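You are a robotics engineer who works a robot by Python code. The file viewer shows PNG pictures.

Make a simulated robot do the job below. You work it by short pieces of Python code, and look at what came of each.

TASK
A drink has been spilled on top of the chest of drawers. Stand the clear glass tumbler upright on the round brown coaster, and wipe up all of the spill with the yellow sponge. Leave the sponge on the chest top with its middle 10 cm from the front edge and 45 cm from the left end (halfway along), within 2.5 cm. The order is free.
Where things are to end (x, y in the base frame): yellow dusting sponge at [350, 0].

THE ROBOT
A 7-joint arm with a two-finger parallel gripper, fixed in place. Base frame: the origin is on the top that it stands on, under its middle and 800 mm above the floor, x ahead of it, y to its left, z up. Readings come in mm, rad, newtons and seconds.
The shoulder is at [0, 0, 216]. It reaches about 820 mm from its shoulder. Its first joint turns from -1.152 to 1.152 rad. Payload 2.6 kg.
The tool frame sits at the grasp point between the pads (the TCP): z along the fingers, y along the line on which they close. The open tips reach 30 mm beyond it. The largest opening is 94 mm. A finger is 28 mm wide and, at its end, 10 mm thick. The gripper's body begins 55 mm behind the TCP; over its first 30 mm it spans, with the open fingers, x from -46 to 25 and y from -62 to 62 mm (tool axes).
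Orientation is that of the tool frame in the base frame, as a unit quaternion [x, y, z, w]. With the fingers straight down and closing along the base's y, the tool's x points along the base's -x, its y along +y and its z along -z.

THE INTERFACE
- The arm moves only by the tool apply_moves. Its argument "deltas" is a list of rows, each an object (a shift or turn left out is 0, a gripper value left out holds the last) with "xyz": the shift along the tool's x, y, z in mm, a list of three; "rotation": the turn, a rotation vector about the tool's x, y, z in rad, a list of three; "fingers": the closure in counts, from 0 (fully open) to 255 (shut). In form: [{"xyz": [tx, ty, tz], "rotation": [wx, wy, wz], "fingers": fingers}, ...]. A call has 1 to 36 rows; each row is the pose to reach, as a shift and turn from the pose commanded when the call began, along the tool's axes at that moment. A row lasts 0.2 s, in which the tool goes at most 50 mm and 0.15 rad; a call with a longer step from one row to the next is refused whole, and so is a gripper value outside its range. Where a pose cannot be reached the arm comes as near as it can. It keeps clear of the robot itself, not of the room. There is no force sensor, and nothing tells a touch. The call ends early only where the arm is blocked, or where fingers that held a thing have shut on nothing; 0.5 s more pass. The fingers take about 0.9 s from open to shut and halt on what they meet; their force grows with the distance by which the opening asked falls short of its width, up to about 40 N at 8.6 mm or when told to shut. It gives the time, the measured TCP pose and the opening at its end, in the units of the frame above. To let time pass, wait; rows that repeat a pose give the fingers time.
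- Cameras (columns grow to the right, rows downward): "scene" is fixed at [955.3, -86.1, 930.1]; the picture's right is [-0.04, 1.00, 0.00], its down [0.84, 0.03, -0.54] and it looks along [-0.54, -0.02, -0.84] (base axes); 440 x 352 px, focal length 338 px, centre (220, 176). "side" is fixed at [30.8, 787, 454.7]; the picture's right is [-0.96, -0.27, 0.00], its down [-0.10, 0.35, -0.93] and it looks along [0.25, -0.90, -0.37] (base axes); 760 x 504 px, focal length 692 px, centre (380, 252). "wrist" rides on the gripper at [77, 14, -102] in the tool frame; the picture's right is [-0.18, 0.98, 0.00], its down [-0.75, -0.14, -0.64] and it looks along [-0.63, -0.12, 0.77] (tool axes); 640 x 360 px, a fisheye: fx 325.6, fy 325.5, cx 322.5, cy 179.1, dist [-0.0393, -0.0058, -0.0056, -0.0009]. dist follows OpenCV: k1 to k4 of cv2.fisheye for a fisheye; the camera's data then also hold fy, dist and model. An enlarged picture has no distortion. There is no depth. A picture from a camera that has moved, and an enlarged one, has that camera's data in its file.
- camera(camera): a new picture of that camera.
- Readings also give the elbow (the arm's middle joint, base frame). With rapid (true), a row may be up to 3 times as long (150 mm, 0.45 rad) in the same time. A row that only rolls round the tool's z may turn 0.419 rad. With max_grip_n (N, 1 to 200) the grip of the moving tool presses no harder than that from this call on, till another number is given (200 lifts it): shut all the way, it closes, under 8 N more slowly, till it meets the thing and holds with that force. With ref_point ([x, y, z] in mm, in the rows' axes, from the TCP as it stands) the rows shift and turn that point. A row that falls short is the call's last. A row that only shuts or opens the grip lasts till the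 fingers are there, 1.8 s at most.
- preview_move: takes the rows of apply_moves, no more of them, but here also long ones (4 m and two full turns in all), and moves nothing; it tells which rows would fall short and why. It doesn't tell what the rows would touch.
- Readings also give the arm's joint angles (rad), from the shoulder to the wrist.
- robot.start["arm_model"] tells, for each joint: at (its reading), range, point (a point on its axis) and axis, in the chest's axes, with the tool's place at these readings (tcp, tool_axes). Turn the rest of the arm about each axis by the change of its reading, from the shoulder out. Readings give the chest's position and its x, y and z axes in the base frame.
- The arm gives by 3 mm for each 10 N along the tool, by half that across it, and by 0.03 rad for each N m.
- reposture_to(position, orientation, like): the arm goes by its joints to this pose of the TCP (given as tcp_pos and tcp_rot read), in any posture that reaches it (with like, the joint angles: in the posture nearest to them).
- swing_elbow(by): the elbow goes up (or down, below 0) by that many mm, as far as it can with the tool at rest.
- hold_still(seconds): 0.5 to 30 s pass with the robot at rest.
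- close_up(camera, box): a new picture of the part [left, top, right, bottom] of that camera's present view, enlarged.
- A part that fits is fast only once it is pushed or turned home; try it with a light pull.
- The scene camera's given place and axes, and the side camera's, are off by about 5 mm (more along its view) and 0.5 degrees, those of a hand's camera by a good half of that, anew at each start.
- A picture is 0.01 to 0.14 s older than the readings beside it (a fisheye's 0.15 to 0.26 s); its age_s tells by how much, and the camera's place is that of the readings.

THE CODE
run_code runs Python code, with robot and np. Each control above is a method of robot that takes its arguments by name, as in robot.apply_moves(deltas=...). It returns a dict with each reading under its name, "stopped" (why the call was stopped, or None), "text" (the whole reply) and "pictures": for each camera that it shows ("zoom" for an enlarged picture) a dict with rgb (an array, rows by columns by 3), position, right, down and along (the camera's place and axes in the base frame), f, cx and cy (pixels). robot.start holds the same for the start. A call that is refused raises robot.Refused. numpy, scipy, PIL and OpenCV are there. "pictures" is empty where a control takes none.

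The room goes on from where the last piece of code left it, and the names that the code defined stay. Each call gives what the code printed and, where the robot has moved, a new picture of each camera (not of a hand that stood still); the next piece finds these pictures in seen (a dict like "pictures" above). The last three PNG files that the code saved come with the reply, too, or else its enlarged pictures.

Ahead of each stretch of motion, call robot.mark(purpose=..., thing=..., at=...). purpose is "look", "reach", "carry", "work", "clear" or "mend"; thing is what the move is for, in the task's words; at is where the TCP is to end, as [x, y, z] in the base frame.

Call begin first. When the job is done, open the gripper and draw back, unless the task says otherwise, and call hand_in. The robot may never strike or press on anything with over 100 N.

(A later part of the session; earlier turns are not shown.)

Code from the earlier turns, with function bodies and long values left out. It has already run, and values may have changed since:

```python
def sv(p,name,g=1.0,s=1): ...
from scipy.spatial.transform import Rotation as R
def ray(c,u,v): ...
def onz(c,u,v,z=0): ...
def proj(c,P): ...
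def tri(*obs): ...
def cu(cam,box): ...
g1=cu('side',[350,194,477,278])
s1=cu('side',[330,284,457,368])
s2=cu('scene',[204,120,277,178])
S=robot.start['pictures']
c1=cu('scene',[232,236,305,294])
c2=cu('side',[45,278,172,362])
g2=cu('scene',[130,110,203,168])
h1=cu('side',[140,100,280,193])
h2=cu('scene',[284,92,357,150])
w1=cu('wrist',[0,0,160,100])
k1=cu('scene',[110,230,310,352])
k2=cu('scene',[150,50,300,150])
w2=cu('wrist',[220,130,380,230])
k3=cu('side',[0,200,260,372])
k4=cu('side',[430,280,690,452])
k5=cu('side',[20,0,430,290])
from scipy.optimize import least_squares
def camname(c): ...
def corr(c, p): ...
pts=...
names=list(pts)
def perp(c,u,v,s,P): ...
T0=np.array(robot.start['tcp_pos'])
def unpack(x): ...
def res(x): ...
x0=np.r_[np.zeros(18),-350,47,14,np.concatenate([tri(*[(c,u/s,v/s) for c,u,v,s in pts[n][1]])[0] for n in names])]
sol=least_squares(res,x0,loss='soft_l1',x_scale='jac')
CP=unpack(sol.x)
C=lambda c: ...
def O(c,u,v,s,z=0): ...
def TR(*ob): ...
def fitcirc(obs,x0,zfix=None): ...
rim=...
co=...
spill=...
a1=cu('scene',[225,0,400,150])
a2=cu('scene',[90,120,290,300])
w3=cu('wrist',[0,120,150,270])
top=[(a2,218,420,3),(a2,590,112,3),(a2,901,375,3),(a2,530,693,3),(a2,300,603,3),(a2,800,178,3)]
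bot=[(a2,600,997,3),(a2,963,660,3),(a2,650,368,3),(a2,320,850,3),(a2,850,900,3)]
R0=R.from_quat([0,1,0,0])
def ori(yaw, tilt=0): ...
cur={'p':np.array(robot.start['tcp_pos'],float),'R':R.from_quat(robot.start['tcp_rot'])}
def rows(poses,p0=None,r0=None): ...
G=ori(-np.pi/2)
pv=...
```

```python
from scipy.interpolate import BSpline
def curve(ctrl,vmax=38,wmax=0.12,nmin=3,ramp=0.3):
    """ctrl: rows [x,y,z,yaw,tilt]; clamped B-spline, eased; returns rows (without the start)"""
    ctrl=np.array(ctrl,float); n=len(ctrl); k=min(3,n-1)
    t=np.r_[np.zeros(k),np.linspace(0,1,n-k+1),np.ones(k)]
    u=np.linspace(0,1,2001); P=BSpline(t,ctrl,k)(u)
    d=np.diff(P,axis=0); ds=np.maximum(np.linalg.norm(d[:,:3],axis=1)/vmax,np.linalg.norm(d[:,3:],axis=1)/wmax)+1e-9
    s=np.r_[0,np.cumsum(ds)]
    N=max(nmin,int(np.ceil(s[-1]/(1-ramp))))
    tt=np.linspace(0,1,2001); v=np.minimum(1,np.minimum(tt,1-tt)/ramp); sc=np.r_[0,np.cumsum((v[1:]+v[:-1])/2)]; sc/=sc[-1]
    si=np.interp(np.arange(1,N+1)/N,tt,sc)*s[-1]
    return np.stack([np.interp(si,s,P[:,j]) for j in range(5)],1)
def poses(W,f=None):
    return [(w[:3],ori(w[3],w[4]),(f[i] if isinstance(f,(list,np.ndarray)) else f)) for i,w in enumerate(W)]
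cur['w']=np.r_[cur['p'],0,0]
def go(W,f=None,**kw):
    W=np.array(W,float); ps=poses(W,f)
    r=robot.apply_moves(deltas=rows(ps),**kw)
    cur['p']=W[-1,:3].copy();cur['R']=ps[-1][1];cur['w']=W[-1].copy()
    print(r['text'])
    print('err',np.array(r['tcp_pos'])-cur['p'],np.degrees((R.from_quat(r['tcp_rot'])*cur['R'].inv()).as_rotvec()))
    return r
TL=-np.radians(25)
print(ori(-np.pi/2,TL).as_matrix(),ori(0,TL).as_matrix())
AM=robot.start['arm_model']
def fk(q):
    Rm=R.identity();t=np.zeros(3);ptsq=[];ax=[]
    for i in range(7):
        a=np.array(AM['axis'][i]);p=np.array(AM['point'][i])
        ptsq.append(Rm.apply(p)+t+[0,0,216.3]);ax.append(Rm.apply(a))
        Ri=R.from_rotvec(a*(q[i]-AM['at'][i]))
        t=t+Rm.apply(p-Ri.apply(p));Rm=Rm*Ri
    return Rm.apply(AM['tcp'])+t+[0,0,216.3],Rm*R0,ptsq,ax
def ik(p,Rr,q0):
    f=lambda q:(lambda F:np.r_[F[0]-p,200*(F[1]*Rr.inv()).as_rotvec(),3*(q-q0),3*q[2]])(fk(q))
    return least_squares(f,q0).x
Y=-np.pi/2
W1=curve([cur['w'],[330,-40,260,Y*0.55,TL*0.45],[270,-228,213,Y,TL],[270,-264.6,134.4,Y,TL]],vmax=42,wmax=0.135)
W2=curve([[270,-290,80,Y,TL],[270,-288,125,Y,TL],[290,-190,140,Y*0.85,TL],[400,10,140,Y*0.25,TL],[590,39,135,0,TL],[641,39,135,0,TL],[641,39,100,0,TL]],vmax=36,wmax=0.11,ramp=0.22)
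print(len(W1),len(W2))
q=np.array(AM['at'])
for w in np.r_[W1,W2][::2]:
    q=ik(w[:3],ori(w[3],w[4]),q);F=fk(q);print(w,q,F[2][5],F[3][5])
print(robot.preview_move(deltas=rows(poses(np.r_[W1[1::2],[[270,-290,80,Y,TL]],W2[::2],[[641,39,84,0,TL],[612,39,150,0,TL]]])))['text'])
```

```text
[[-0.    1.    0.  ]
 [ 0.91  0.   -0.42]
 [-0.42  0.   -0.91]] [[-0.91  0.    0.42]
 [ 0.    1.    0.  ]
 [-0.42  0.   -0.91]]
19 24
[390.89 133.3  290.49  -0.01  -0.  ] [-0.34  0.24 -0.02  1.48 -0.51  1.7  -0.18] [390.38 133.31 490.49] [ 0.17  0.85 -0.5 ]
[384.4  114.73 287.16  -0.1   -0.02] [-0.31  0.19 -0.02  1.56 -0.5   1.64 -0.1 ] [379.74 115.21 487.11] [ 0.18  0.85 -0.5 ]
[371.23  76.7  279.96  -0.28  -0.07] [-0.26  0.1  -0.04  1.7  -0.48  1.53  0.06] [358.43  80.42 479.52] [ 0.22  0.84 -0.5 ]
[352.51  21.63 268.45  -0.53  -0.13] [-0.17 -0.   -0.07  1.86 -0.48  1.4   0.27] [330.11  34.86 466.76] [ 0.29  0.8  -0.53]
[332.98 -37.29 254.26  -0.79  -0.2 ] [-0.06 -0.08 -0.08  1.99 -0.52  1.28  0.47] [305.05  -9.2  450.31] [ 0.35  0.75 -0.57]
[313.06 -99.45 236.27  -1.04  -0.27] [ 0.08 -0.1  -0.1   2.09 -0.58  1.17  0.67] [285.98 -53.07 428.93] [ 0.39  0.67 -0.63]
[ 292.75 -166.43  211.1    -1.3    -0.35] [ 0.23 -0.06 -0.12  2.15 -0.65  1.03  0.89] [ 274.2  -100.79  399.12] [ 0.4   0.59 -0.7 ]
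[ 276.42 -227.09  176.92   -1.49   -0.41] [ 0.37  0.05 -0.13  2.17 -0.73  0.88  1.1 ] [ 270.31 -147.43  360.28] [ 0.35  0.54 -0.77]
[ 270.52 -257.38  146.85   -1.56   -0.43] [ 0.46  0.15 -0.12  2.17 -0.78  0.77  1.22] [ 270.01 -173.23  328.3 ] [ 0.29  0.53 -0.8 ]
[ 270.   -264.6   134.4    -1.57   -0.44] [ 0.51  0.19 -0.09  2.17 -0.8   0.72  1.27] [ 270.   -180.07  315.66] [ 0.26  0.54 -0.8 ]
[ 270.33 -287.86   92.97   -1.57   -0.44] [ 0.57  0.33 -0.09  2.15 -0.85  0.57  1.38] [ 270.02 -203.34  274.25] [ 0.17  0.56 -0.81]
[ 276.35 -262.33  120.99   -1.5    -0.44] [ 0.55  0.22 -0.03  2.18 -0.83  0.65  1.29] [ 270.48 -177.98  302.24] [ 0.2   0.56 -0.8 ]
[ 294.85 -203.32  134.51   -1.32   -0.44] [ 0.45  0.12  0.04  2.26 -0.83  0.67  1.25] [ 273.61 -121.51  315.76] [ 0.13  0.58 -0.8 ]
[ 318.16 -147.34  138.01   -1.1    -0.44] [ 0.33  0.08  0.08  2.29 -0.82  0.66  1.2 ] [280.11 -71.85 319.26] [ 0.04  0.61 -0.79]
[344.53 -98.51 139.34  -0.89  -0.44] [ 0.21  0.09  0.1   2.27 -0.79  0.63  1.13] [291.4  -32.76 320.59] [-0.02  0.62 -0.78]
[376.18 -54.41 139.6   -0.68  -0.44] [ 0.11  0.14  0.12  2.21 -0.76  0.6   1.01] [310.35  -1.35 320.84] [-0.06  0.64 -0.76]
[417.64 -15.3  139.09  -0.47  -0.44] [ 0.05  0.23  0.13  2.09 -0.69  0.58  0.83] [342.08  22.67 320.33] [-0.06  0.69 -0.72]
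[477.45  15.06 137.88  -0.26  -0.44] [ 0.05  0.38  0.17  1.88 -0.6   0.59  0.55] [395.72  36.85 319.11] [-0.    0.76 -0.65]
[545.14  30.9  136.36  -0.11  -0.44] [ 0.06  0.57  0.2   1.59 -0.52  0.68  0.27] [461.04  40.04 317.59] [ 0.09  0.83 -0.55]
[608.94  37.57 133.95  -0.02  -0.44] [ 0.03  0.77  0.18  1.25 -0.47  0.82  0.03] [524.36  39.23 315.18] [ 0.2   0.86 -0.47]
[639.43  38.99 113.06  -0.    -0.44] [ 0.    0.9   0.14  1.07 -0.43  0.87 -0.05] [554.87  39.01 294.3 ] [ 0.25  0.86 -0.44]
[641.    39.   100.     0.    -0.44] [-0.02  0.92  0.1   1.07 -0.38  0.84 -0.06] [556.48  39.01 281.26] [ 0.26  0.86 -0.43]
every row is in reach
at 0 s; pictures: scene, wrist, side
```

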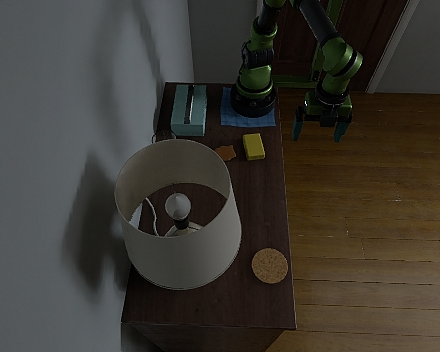

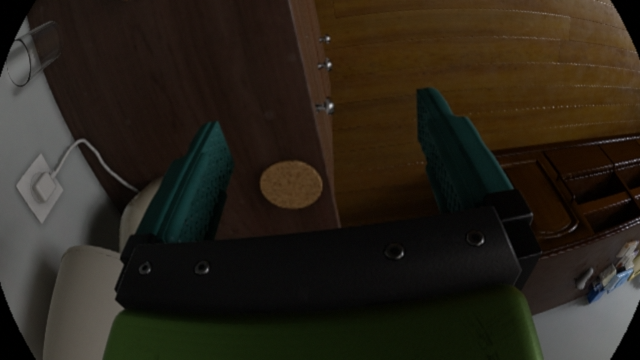

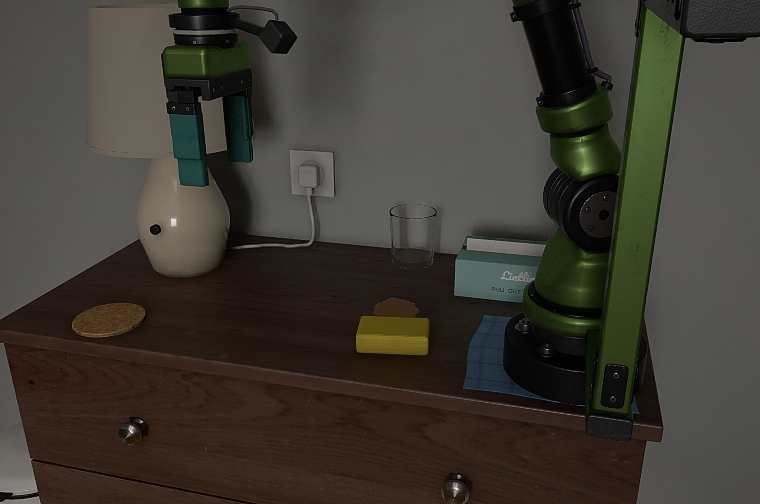

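```python
robot.mark(purpose='reach',thing='clear glass tumbler',at=[270,-290,80])
r=go(W1,0)
wa=cu('wrist',[160,20,500,340]); sv(wa,'wa.png',0.55,2)
sa=cu('side',[320,130,520,280]); sv(sa,'sa.png',0.6,2)
```

```text
time_s: 4.2
tcp_pos: [269.6, -266.0, 133.3]
tcp_rot: [0.691, 0.69, -0.152, 0.151]
width: 94.0
joint angles: [0.178, 0.209, -0.452, 2.168, -0.658, 0.679, 1.169]
elbow: [86.1, -28.0, 515.6]
joints allow a turn about the tool's z of: [4.189, -4.363]
chest position: [-0.2, -0.3, 216.7]
chest axes: [[1.0, 0.0, 0.0], [0.0, 1.0, 0.0], [0.0, 0.0, 1.0]]
err [-0.4 -1.4 -1.1] [ 0.25  0.06 -0.1 ]
at 4 s; pictures: scene, wrist, side, wa.png, sa.png
```

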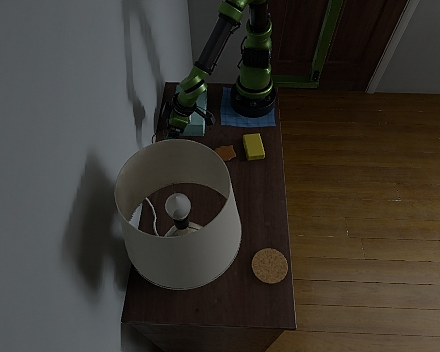

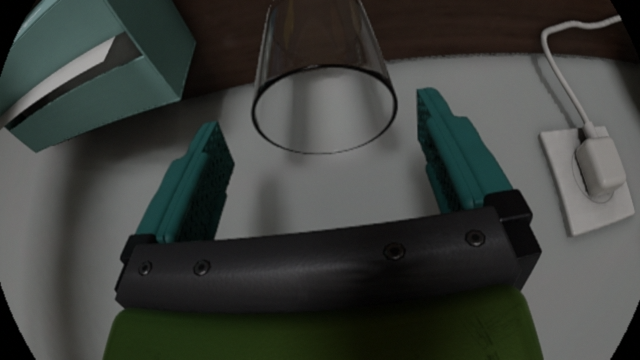

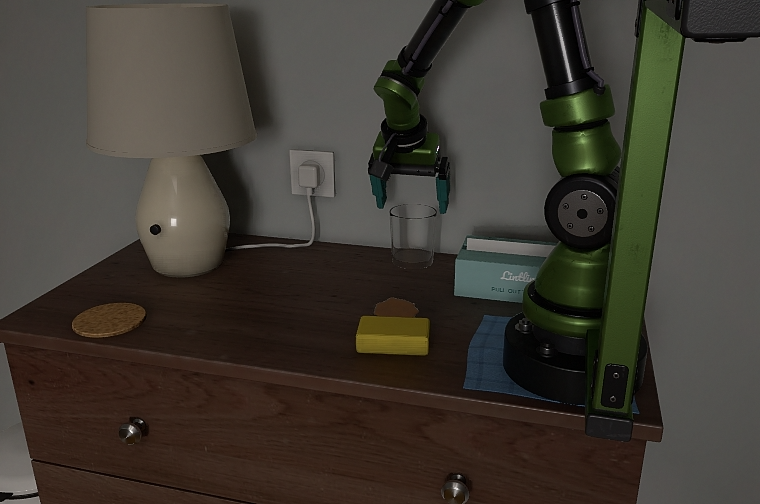

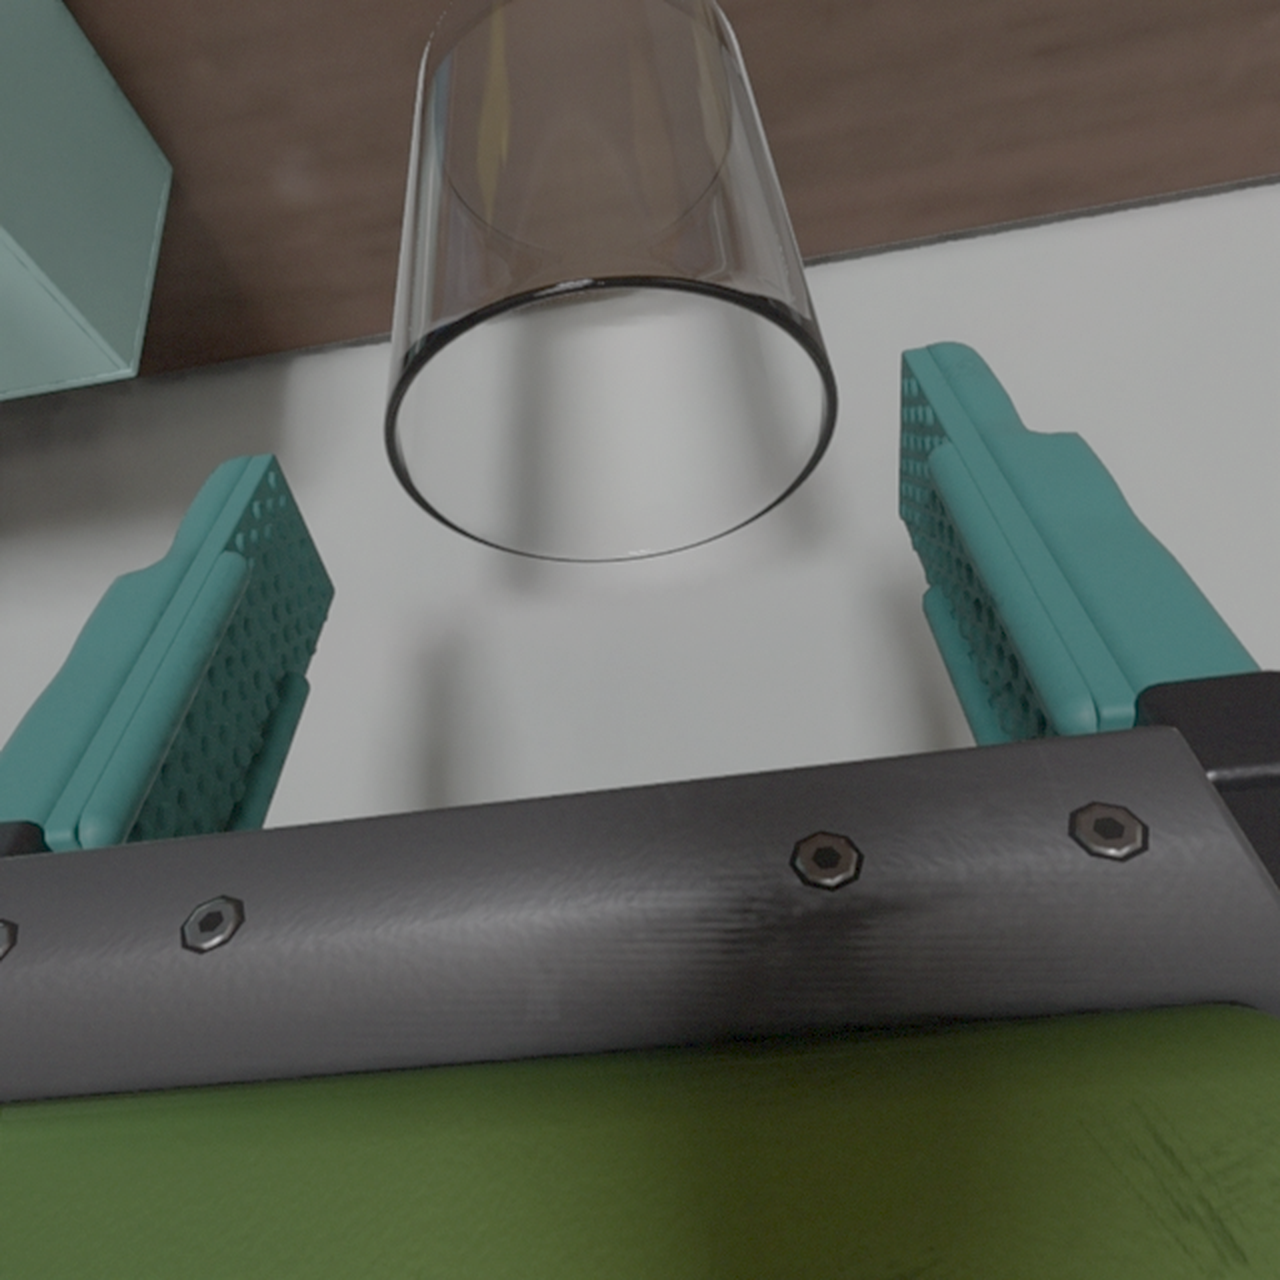

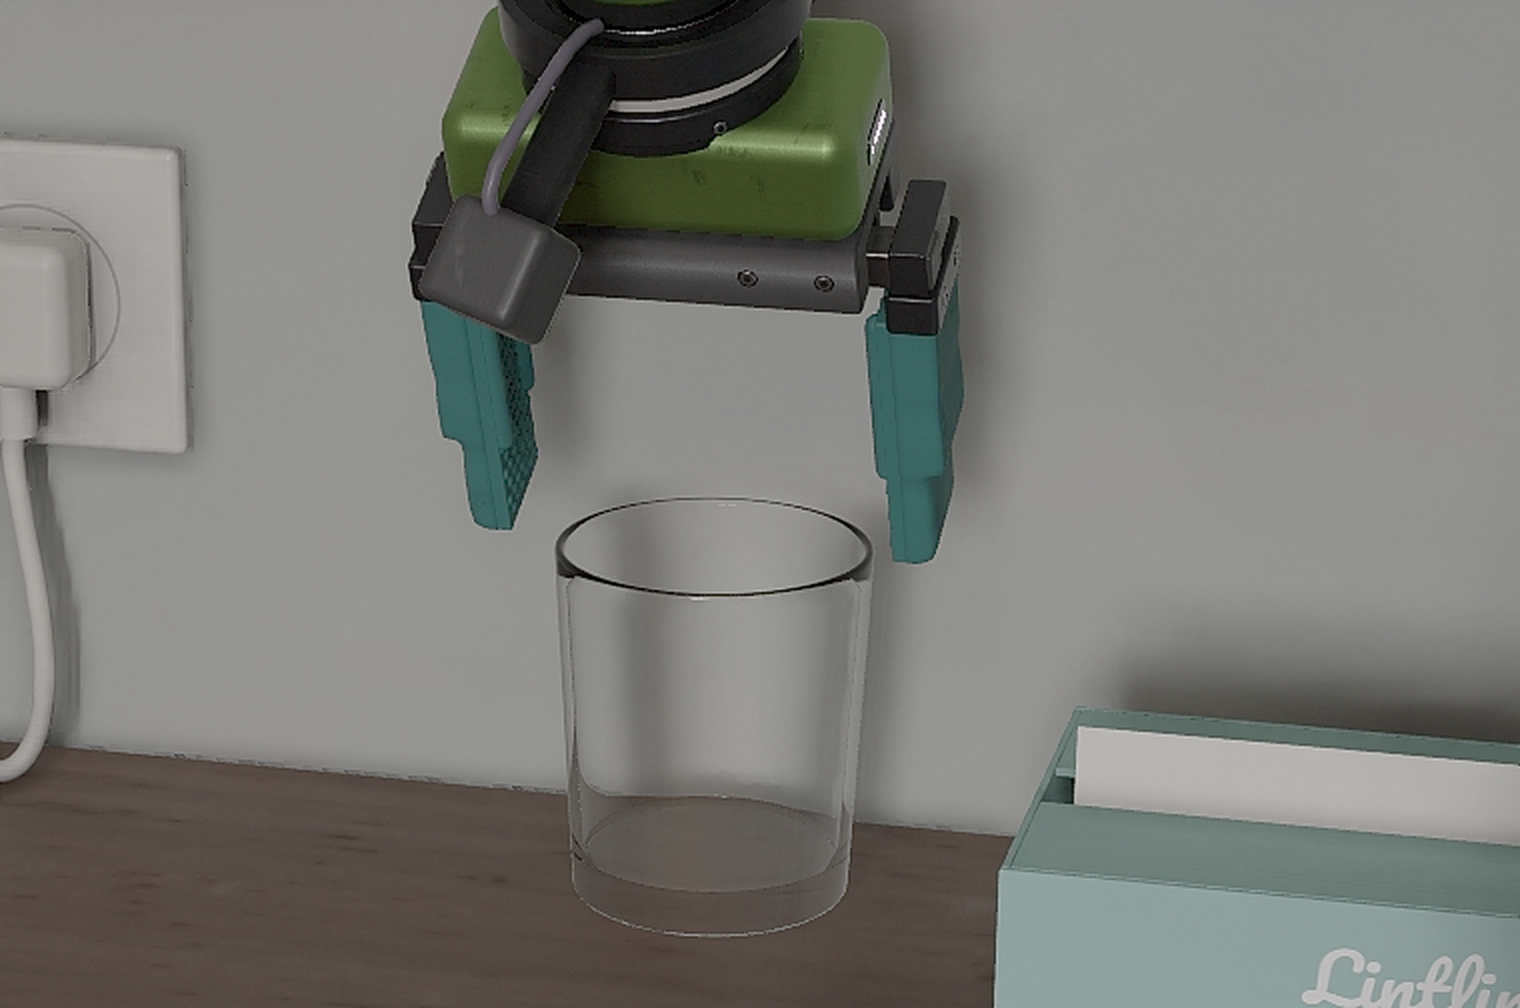

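```python
T1=np.array(r['tcp_pos']);R1=R.from_quat(r['tcp_rot'])
print(wa['position'], R1.inv().apply(wa['position']-T1), R0.inv().apply(S['wrist']['position']-T0))
pts['tt2'][1].append((wa,136,377,2))
pts['tb2']=(0,[(w1,320,713,2),(wa,173,169,2)],0.7); names=list(pts)
def res2(x):
    cp=unpack(x);Cc=lambda c: corr(c,cp[camname(c)]); ho,hw=x[19:21]
    r_=list(res(x))
    for c,u,v,s,P,sg in [(wa,273,454,2,[hw,-ho,30],.5),(wa,335,591,2,[-hw,-ho,30],.5),(wa,902,351,2,[hw,ho,30],.5),(wa,899,513,2,[-hw,ho,30],.5),(sa,512,530,2,[hw,ho,30],1),(sa,892,560,2,[hw,-ho,30],1)]:
        r_+=list(perp(Cc(c),u,v,s,T1+R1.apply(P))/sg)
    return np.array(r_)
sol2=least_squares(res2,np.r_[sol.x,177,-285,0],loss='soft_l1',x_scale='jac')
CP=unpack(sol2.x)
for k in CP: print(k,CP[k][:3],np.degrees(CP[k][3:]))
print(sol2.x[18:21],res2(sol2.x)[-18:],np.abs(res2(sol2.x)).max())
rimw=[(wa,384,432,2),(wa,838,400,2),(wa,605,562,2),(wa,620,277,2),(wa,450,525,2),(wa,770,507,2)]
print('rim',fitcirc(rim[:8]+rimw,[280,-290,90,38]))
print('base',fitcirc([(g1,504,810,2),(g1,995,815,2),(g1,750,905,2),(g1,600,885,2),(g1,900,886,2)],[280,-290,0,35],1))
print('coaster',fitcirc(co,[640,40,5,50]))
spc={'x+y+':[(s1,318,615,2),(s2,1100,620,3),(w1,1172,832,2)],'x+y-':[(s1,380,382,2),(s2,795,660,3),(w1,1055,893,2)],'x-y-':[(s1,1190,415,2),(s2,712,272,3),(w1,856,548,2)],'x-y+':[(s1,1170,645,2),(s2,1008,243,3),(w1,985,450,2)]}
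for n,ob in spc.items(): print(n,TR(*ob)[0])
```

```text
[ 283.2 -152.9  192. ] [  78.15   13.35 -100.68] [  78.    12.2 -101.7]
scene [ 2.85 -0.59  3.11] [ 0.21 -0.3   0.01]
side [ 1.74  2.88 -6.32] [0.04 0.2  0.41]
wrist [ 2.67  1.18 -3.09] [ 0.02  0.15 -0.48]
[-347.71   47.92   13.79] [ 0.25 -0.22  0.1   0.28 -0.52  0.65  0.01  0.11 -0.13  0.17  0.44 -0.69
  0.08  0.01  0.03 -0.24 -0.03 -0.04] 1.6626959878829137
rim (array([ 271.82, -290.87,   91.85,   39.51]), array([ 0.46,  0.6 ,  1.62, -0.44,  1.3 ,  0.73, -0.31,  1.13, -0.19,
       -0.19, -1.35,  0.93, -2.22, -2.09]))
base (array([ 271.55, -289.89,    1.  ,   35.43]), array([-0.13,  0.15,  0.03,  0.21, -0.25,  0.  ]))
coaster (array([641.76,  38.91,   5.27,  50.01]), array([-0.06, -0.15,  0.03,  0.25, -0.08,  0.08,  0.04, -0.08, -0.29,
        0.13, -0.3 ,  0.43]))
x+y+ [271.88  36.29  26.62]
x+y- [281.54 -19.96  25.74]
x-y- [189.85 -35.45  26.12]
x-y+ [180.99  20.23  27.33]
at 4 s; pictures: none, as the robot has not moved
```

```python
Mw=lambda c: np.stack([c['right'],c['down'],c['along']],1)
Mtc=R0.inv().as_matrix()@Mw(S['wrist']); ptc=R0.inv().apply(S['wrist']['position']-T0)
def tcp_from(c):
    Rr=R.from_matrix(Mw(c)@Mtc.T); return c['position']-Rr.apply(ptc),Rr
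T1,R1=tcp_from(wa); print(T1,np.degrees((R1*cur['R'].inv()).as_rotvec()))
print(robot.camera(camera='scene')['text'])
def res3(x):
    cp=unpack(x);g=x[-4:]
    r_=list(res2(x[:-4]))
    th=np.linspace(0,2*np.pi,1441)
    for c,u,v,s in rim+rimw:
        o,d=ray(corr(c,cp[camname(c)]),(u+.5)/s,(v+.5)/s)
        P=o+d*(g[2]-o[2])/d[2]; e=P[:2]-g[:2]; n=np.linalg.norm(e); e=np.r_[e/n,0]; t=np.array([-e[1],e[0],0])
        m=np.cross(t,d); m/=np.linalg.norm(m)
        r_.append(((n-g[3])*abs(m@e)-1.0)/0.5)
    return np.array(r_)
sol3=least_squares(res3,np.r_[sol2.x,271,-290,90,38],loss='soft_l1',x_scale='jac')
CP=unpack(sol3.x)
for k in CP: print(k,CP[k][:3],np.degrees(CP[k][3:]))
print(sol3.x[18:21],sol3.x[-4:],res3(sol3.x)[-19:])
print('base',fitcirc([(g1,504,810,2),(g1,995,815,2),(g1,750,905,2),(g1,600,885,2),(g1,900,886,2)],[280,-290,0,35],1)[0])
print('coaster',fitcirc(co,[640,40,5,50])[0])
for n,ob in spc.items(): print(n,TR(*ob)[0])
```

```text
[ 270.73 -266.21  132.16] [ 0.32 -0.02 -0.15]
taken
scene [0.71 0.39 4.43] [ 0.22 -0.12 -0.15]
side [ 3.29  1.42 -5.71] [-0.08  0.06  0.46]
wrist [ 3.23 -0.01 -3.79] [-0.14  0.27 -0.53]
[-345.91   48.14   13.9 ] [ 272.76 -290.61   90.35   38.65] [ 0.77  0.49 -0.09 -2.5   0.51  0.72  0.61  0.32  0.23  0.03 -0.07 -0.04
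 -0.34 -0.62 -0.08 -0.66 -0.3  -2.47 -1.88]
base [ 272.13 -286.83    1.     35.34]
coaster [642.06  40.34   5.58  49.98]
x+y+ [272.18  37.3   26.59]
x+y- [281.94 -18.91  25.57]
x-y- [190.39 -34.44  25.9 ]
x-y+ [181.44  21.18  27.27]
at 4 s; pictures: none, as the robot has not moved
```

```python
Wg=curve([cur['w'],[271.5,-288.7,80,Y,TL]],vmax=20,ramp=0.35)
Wg=np.r_[Wg,Wg[-1:]]
r=go(Wg,[0]*(len(Wg)-1)+[255],max_grip_n=20)
wb=cu('wrist',[160,20,500,340]); sv(wb,'wa.png',0.55,2)
sb=cu('side',[320,150,520,290]); sv(sb,'sa.png',0.6,2)
Tg,Rg=tcp_from(wb);print(Tg)
```

```text
time_s: 6.8
tcp_pos: [270.1, -289.6, 80.2]
tcp_rot: [0.691, 0.689, -0.155, 0.154]
width: 81.6
joint angles: [0.243, 0.4, -0.459, 2.157, -0.586, 0.452, 1.229]
elbow: [135.7, -48.4, 492.2]
joints allow a turn about the tool's z of: [3.491, -4.538]
chest position: [-0.2, -0.3, 216.7]
chest axes: [[1.0, 0.0, 0.0], [0.0, 1.0, 0.0], [0.0, 0.0, 1.0]]
err [-1.4 -0.9  0.2] [-0.24  0.04 -0.18]
[ 272.28 -291.12   78.69]
at 7 s; pictures: scene, wrist, side, wa.png, sa.png
```

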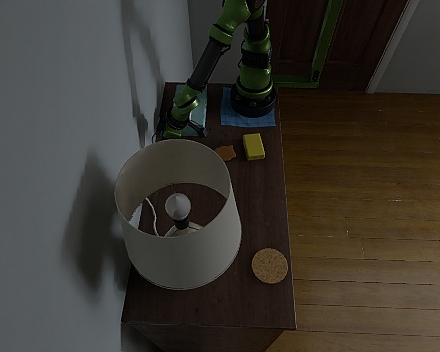

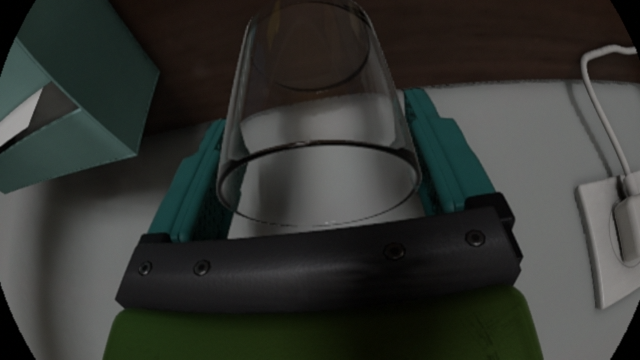

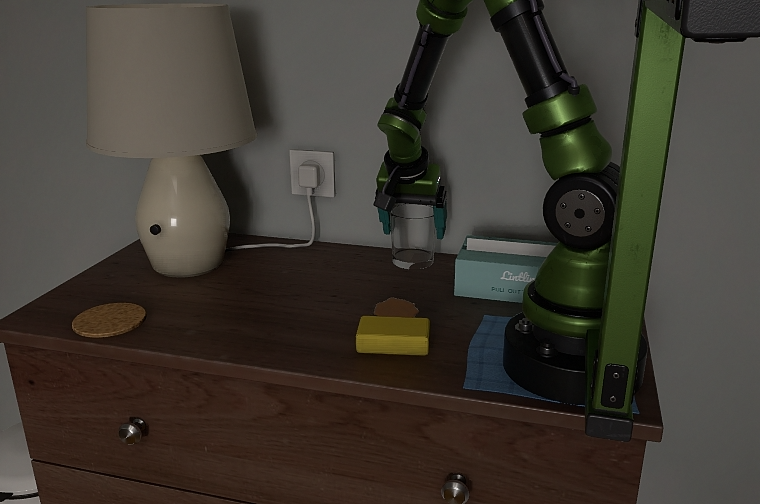

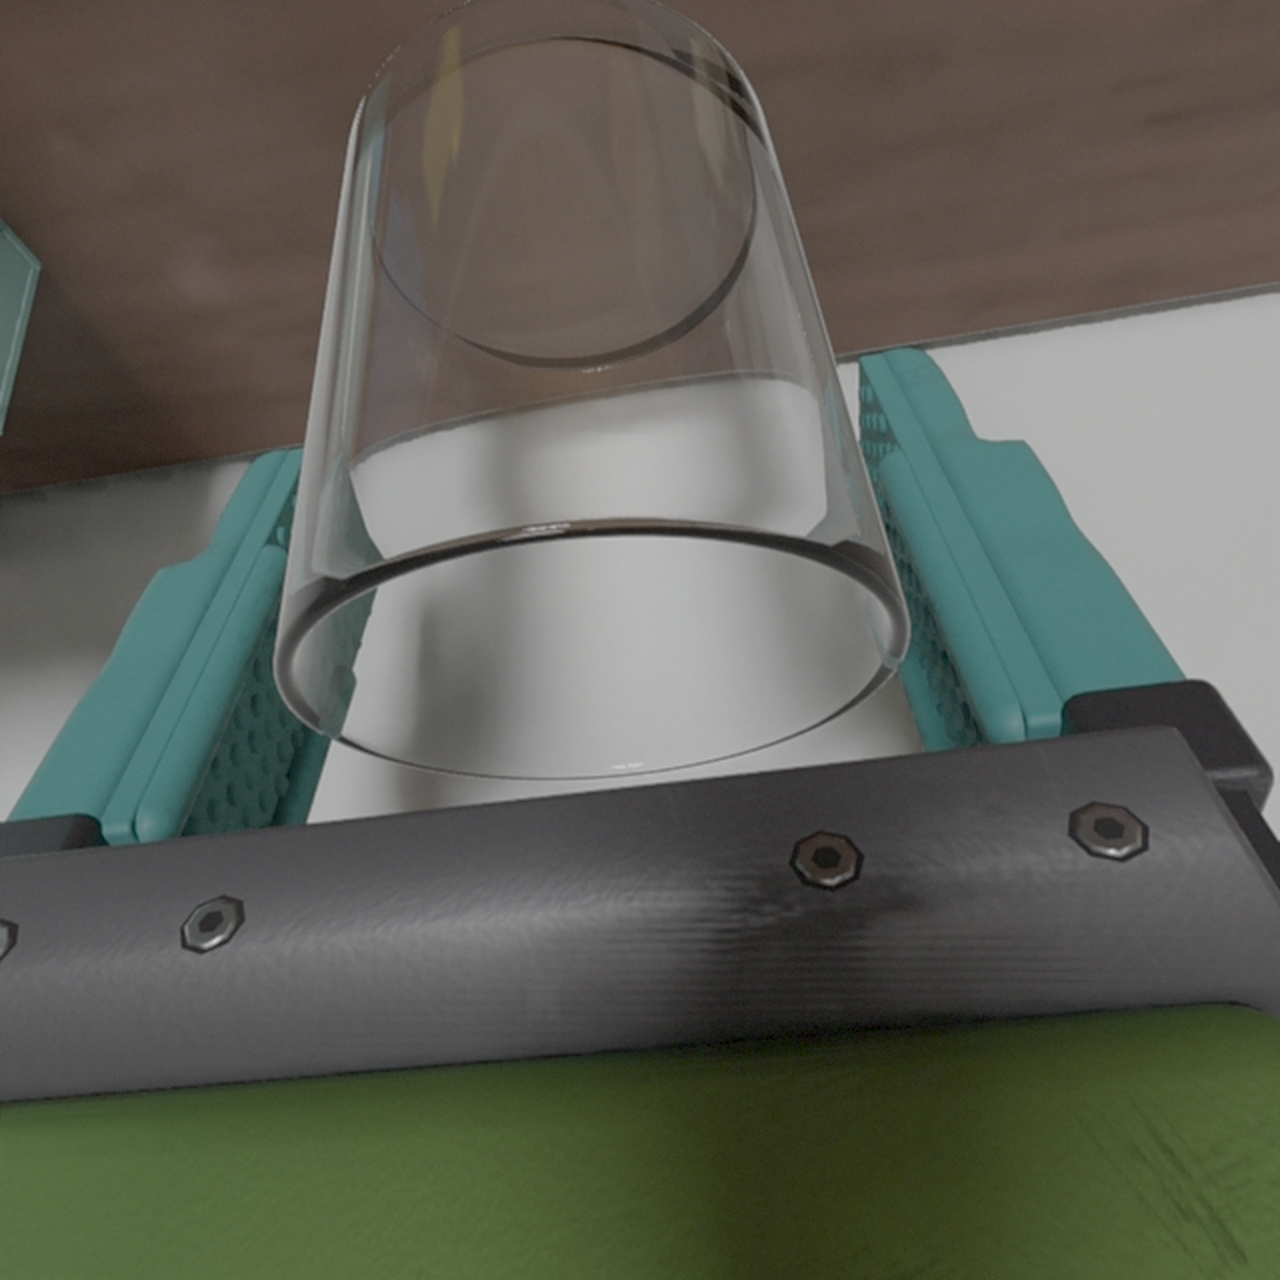

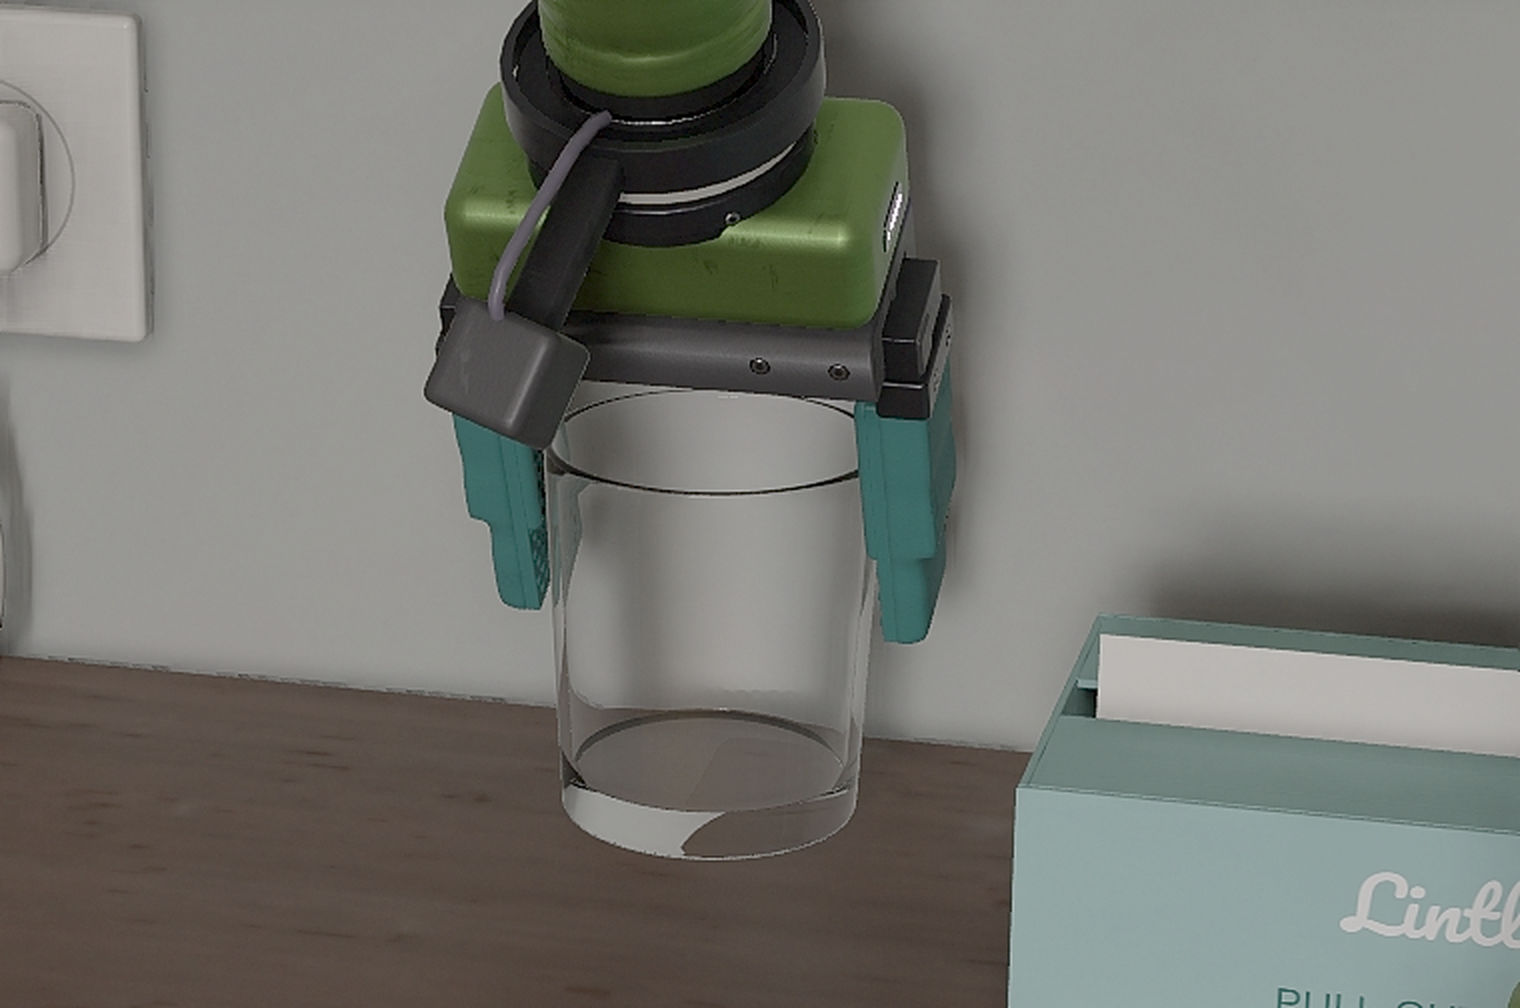

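```python
robot.mark(purpose='carry',thing='clear glass tumbler',at=[641.5,39.5,85])
W2=curve([cur['w'],[271.5,-287,128,Y,TL],[290,-190,140,Y*0.85,TL],[400,10,140,Y*0.25,TL],[590,39.5,135,0,TL],[641.5,39.5,132,0,TL],[641.5,39.5,97,0,TL]],vmax=36,wmax=0.11,ramp=0.22)
r=go(W2)
wc=cu('wrist',[160,20,500,340]); sv(wc,'wa.png',0.55,2)
sc=cu('side',[10,210,220,350]); sv(sc,'sa.png',0.6,2)
cc=cu('scene',[220,215,330,303]); sv(cc,'ca.png',0.6,3)
print(tcp_from(wc)[0])
```

```text
time_s: 12.0
tcp_pos: [642.6, 38.9, 96.1]
tcp_rot: [0.0, 0.976, 0.001, 0.218]
width: 81.6
joint angles: [0.023, 0.932, 0.176, 1.073, -0.464, 0.833, -0.016]
elbow: [266.0, -1.0, 379.7]
joints allow a turn about the tool's z of: [3.84, -3.142]
chest position: [-0.2, -0.3, 216.7]
chest axes: [[1.0, 0.0, 0.0], [0.0, 1.0, 0.0], [0.0, 0.0, 1.0]]
err [ 1.1 -0.6 -0.9] [ 0.11 -0.18  0.02]
[642.46  38.98  95.32]
at 12 s; pictures: scene, wrist, side, wa.png, sa.png, ca.png
```

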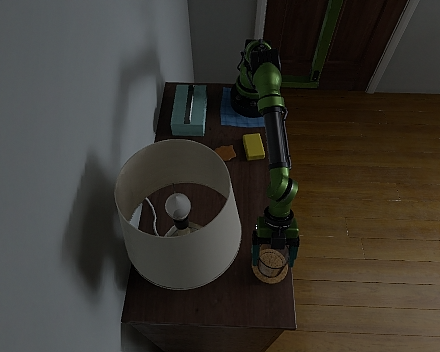

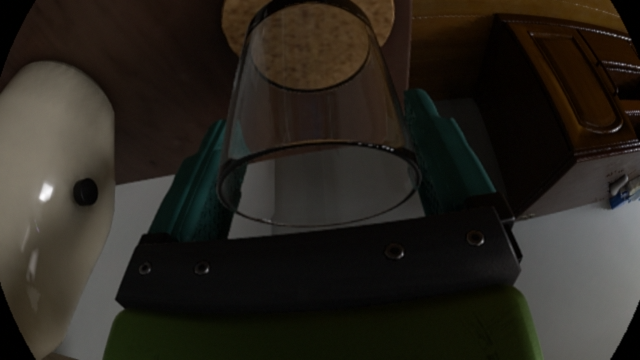

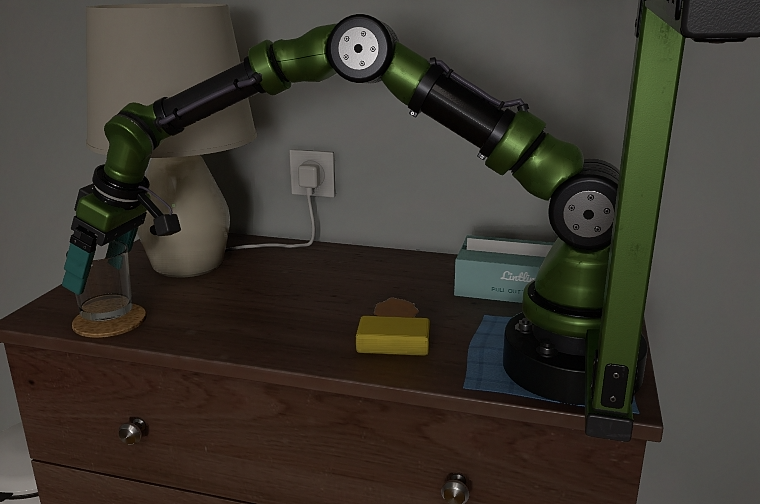

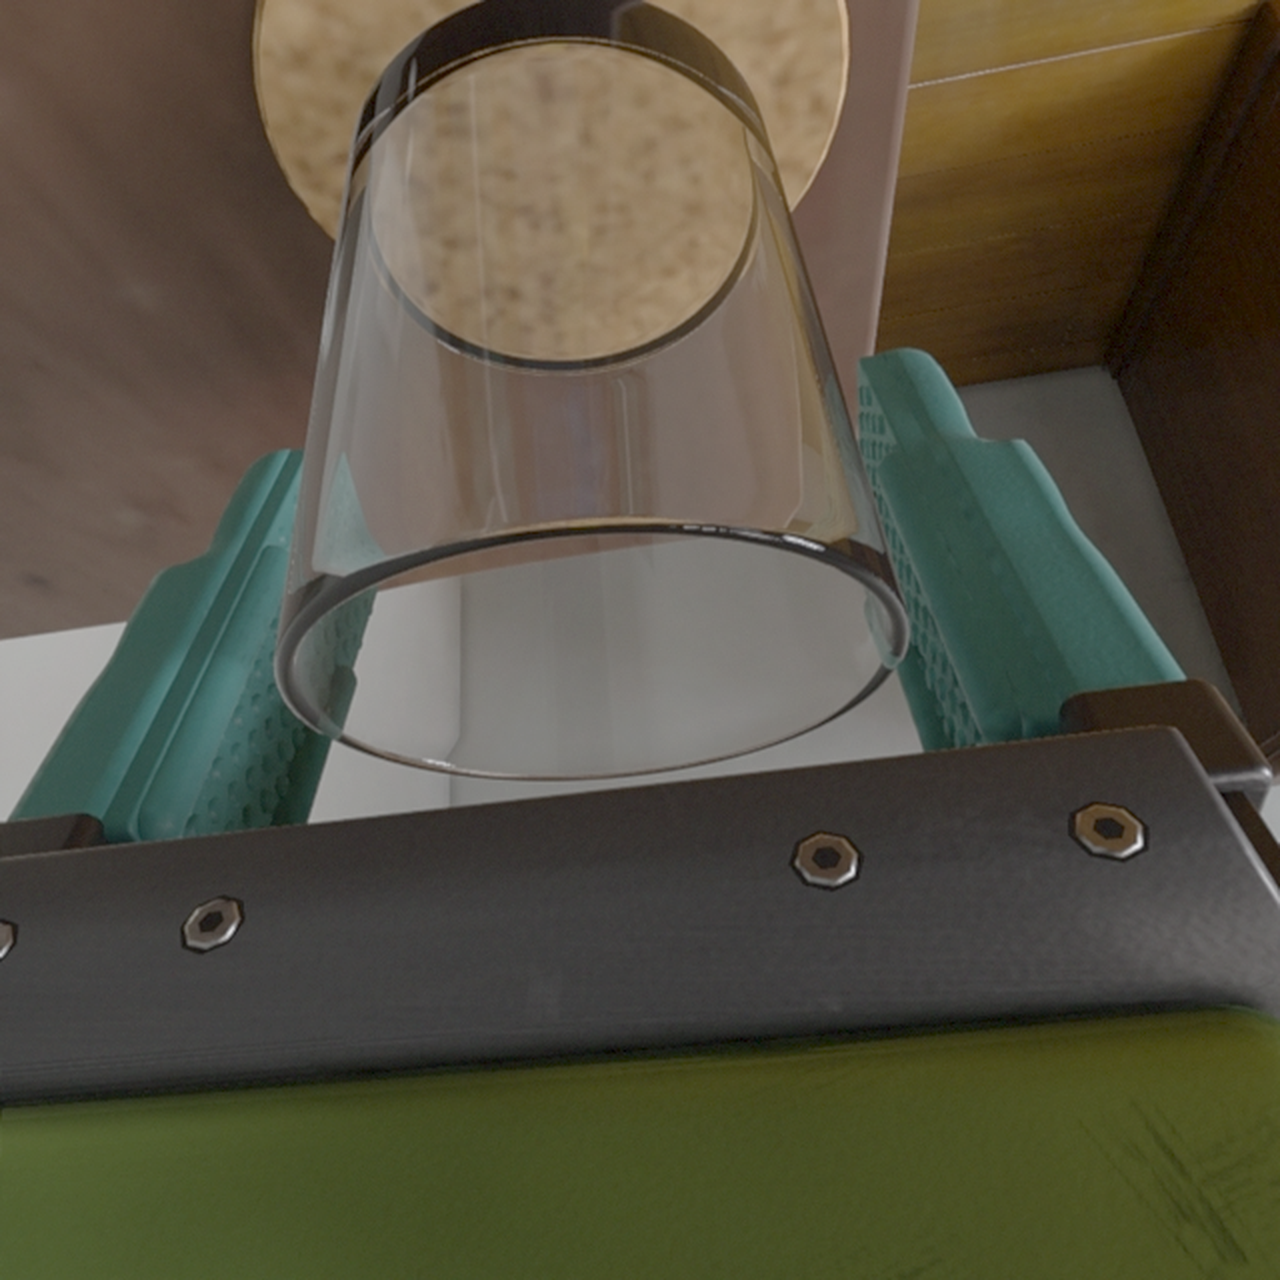

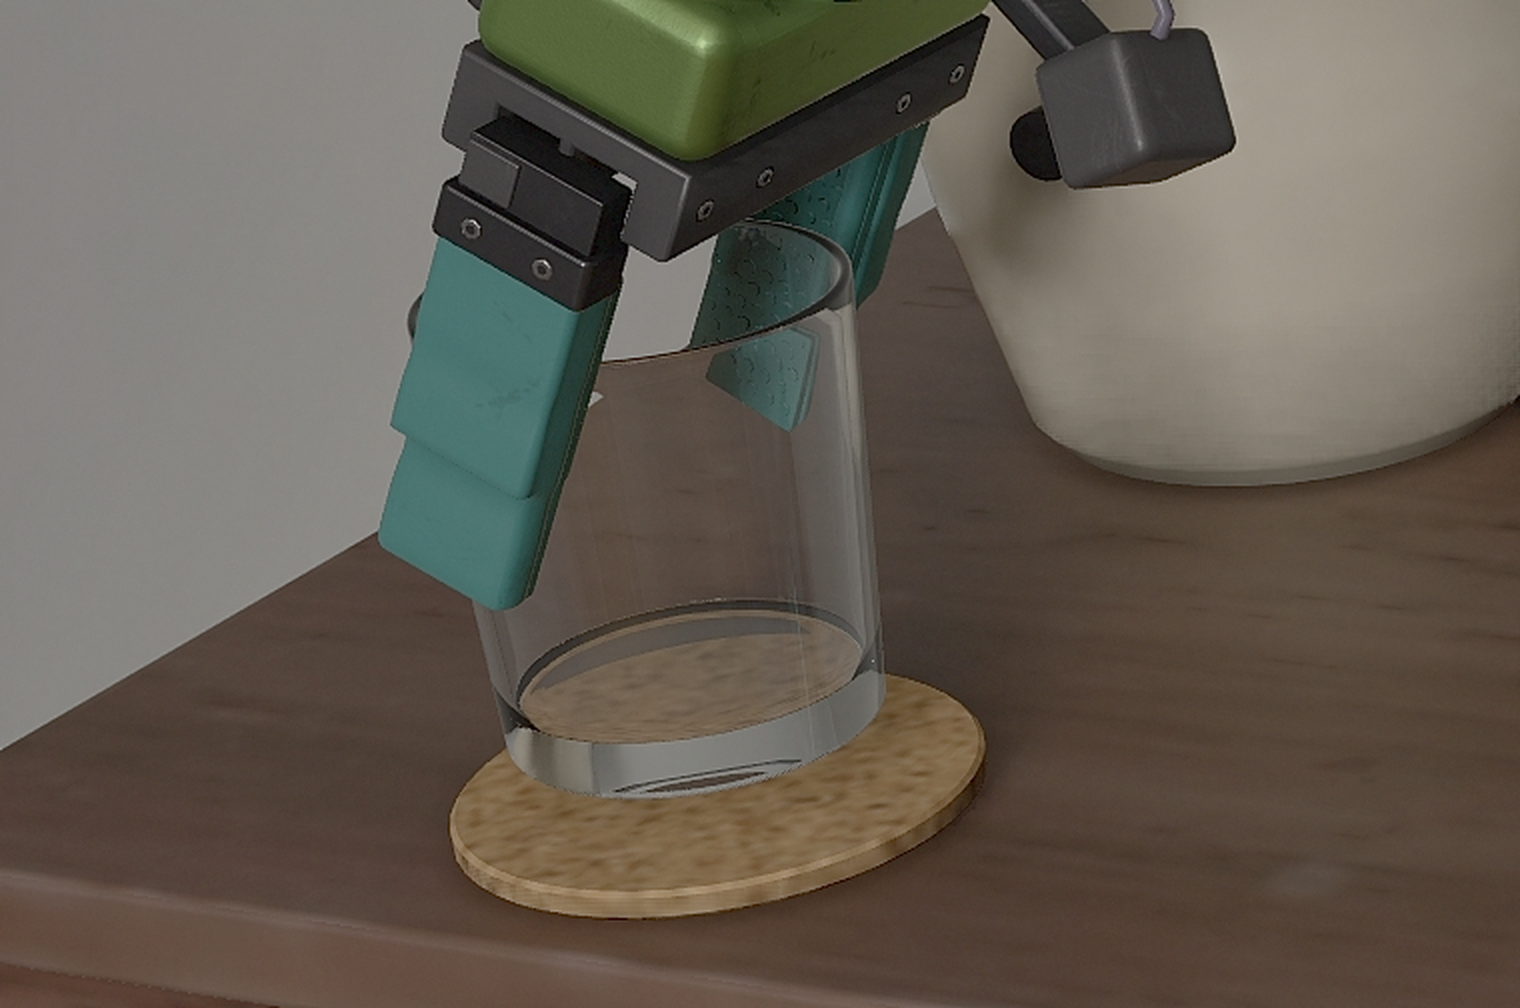

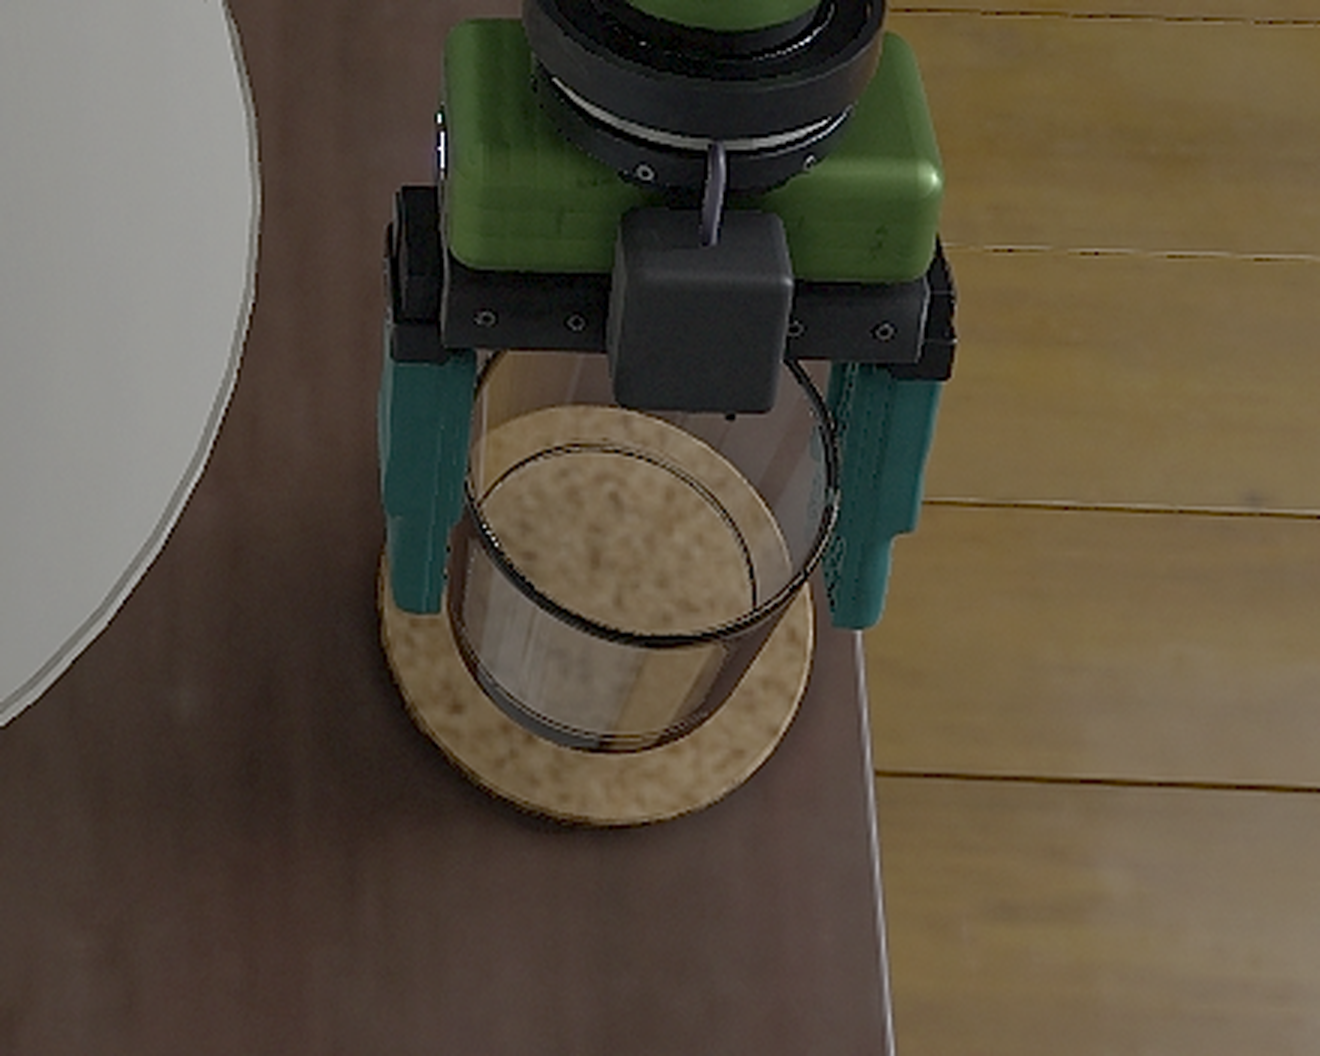

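```python
Wd=np.array([[641.5,39.5,z,0,TL] for z in [93,88.5,85.8,84.5]])
r=go(Wd)
if r['stopped'] is None:
    robot.mark(purpose='clear',thing='clear glass tumbler',at=[600,39.5,150])
    r=go(Wd[-1:],0)
sc=cu('side',[10,210,220,350]); sv(sc,'sa.png',0.6,2)
```

```text
time_s: 12.8
tcp_pos: [641.7, 38.2, 83.5]
tcp_rot: [0.001, 0.976, 0.001, 0.218]
width: 81.6
joint angles: [0.021, 0.946, 0.173, 1.084, -0.461, 0.803, -0.002]
elbow: [266.3, -0.5, 373.7]
joints allow a turn about the tool's z of: [3.84, -3.142]
chest position: [-0.2, -0.3, 216.7]
chest axes: [[1.0, 0.0, 0.0], [0.0, 1.0, 0.0], [0.0, 0.0, 1.0]]
err [ 0.2 -1.3 -1. ] [ 0.14 -0.18 -0.09]
time_s: 13.6
tcp_pos: [640.3, 37.5, 83.8]
tcp_rot: [0.0, 0.976, 0.0, 0.218]
width: 94.0
joint angles: [0.021, 0.948, 0.173, 1.084, -0.461, 0.801, 0.0]
elbow: [266.3, 0.7, 375.8]
joints allow a turn about the tool's z of: [3.84, -3.142]
chest position: [-0.2, -0.3, 216.7]
chest axes: [[1.0, 0.0, 0.0], [0.0, 1.0, 0.0], [0.0, 0.0, 1.0]]
err [-1.2 -2.  -0.7] [ 0.   -0.18  0.  ]
at 14 s; pictures: scene, wrist, side, sa.png
```

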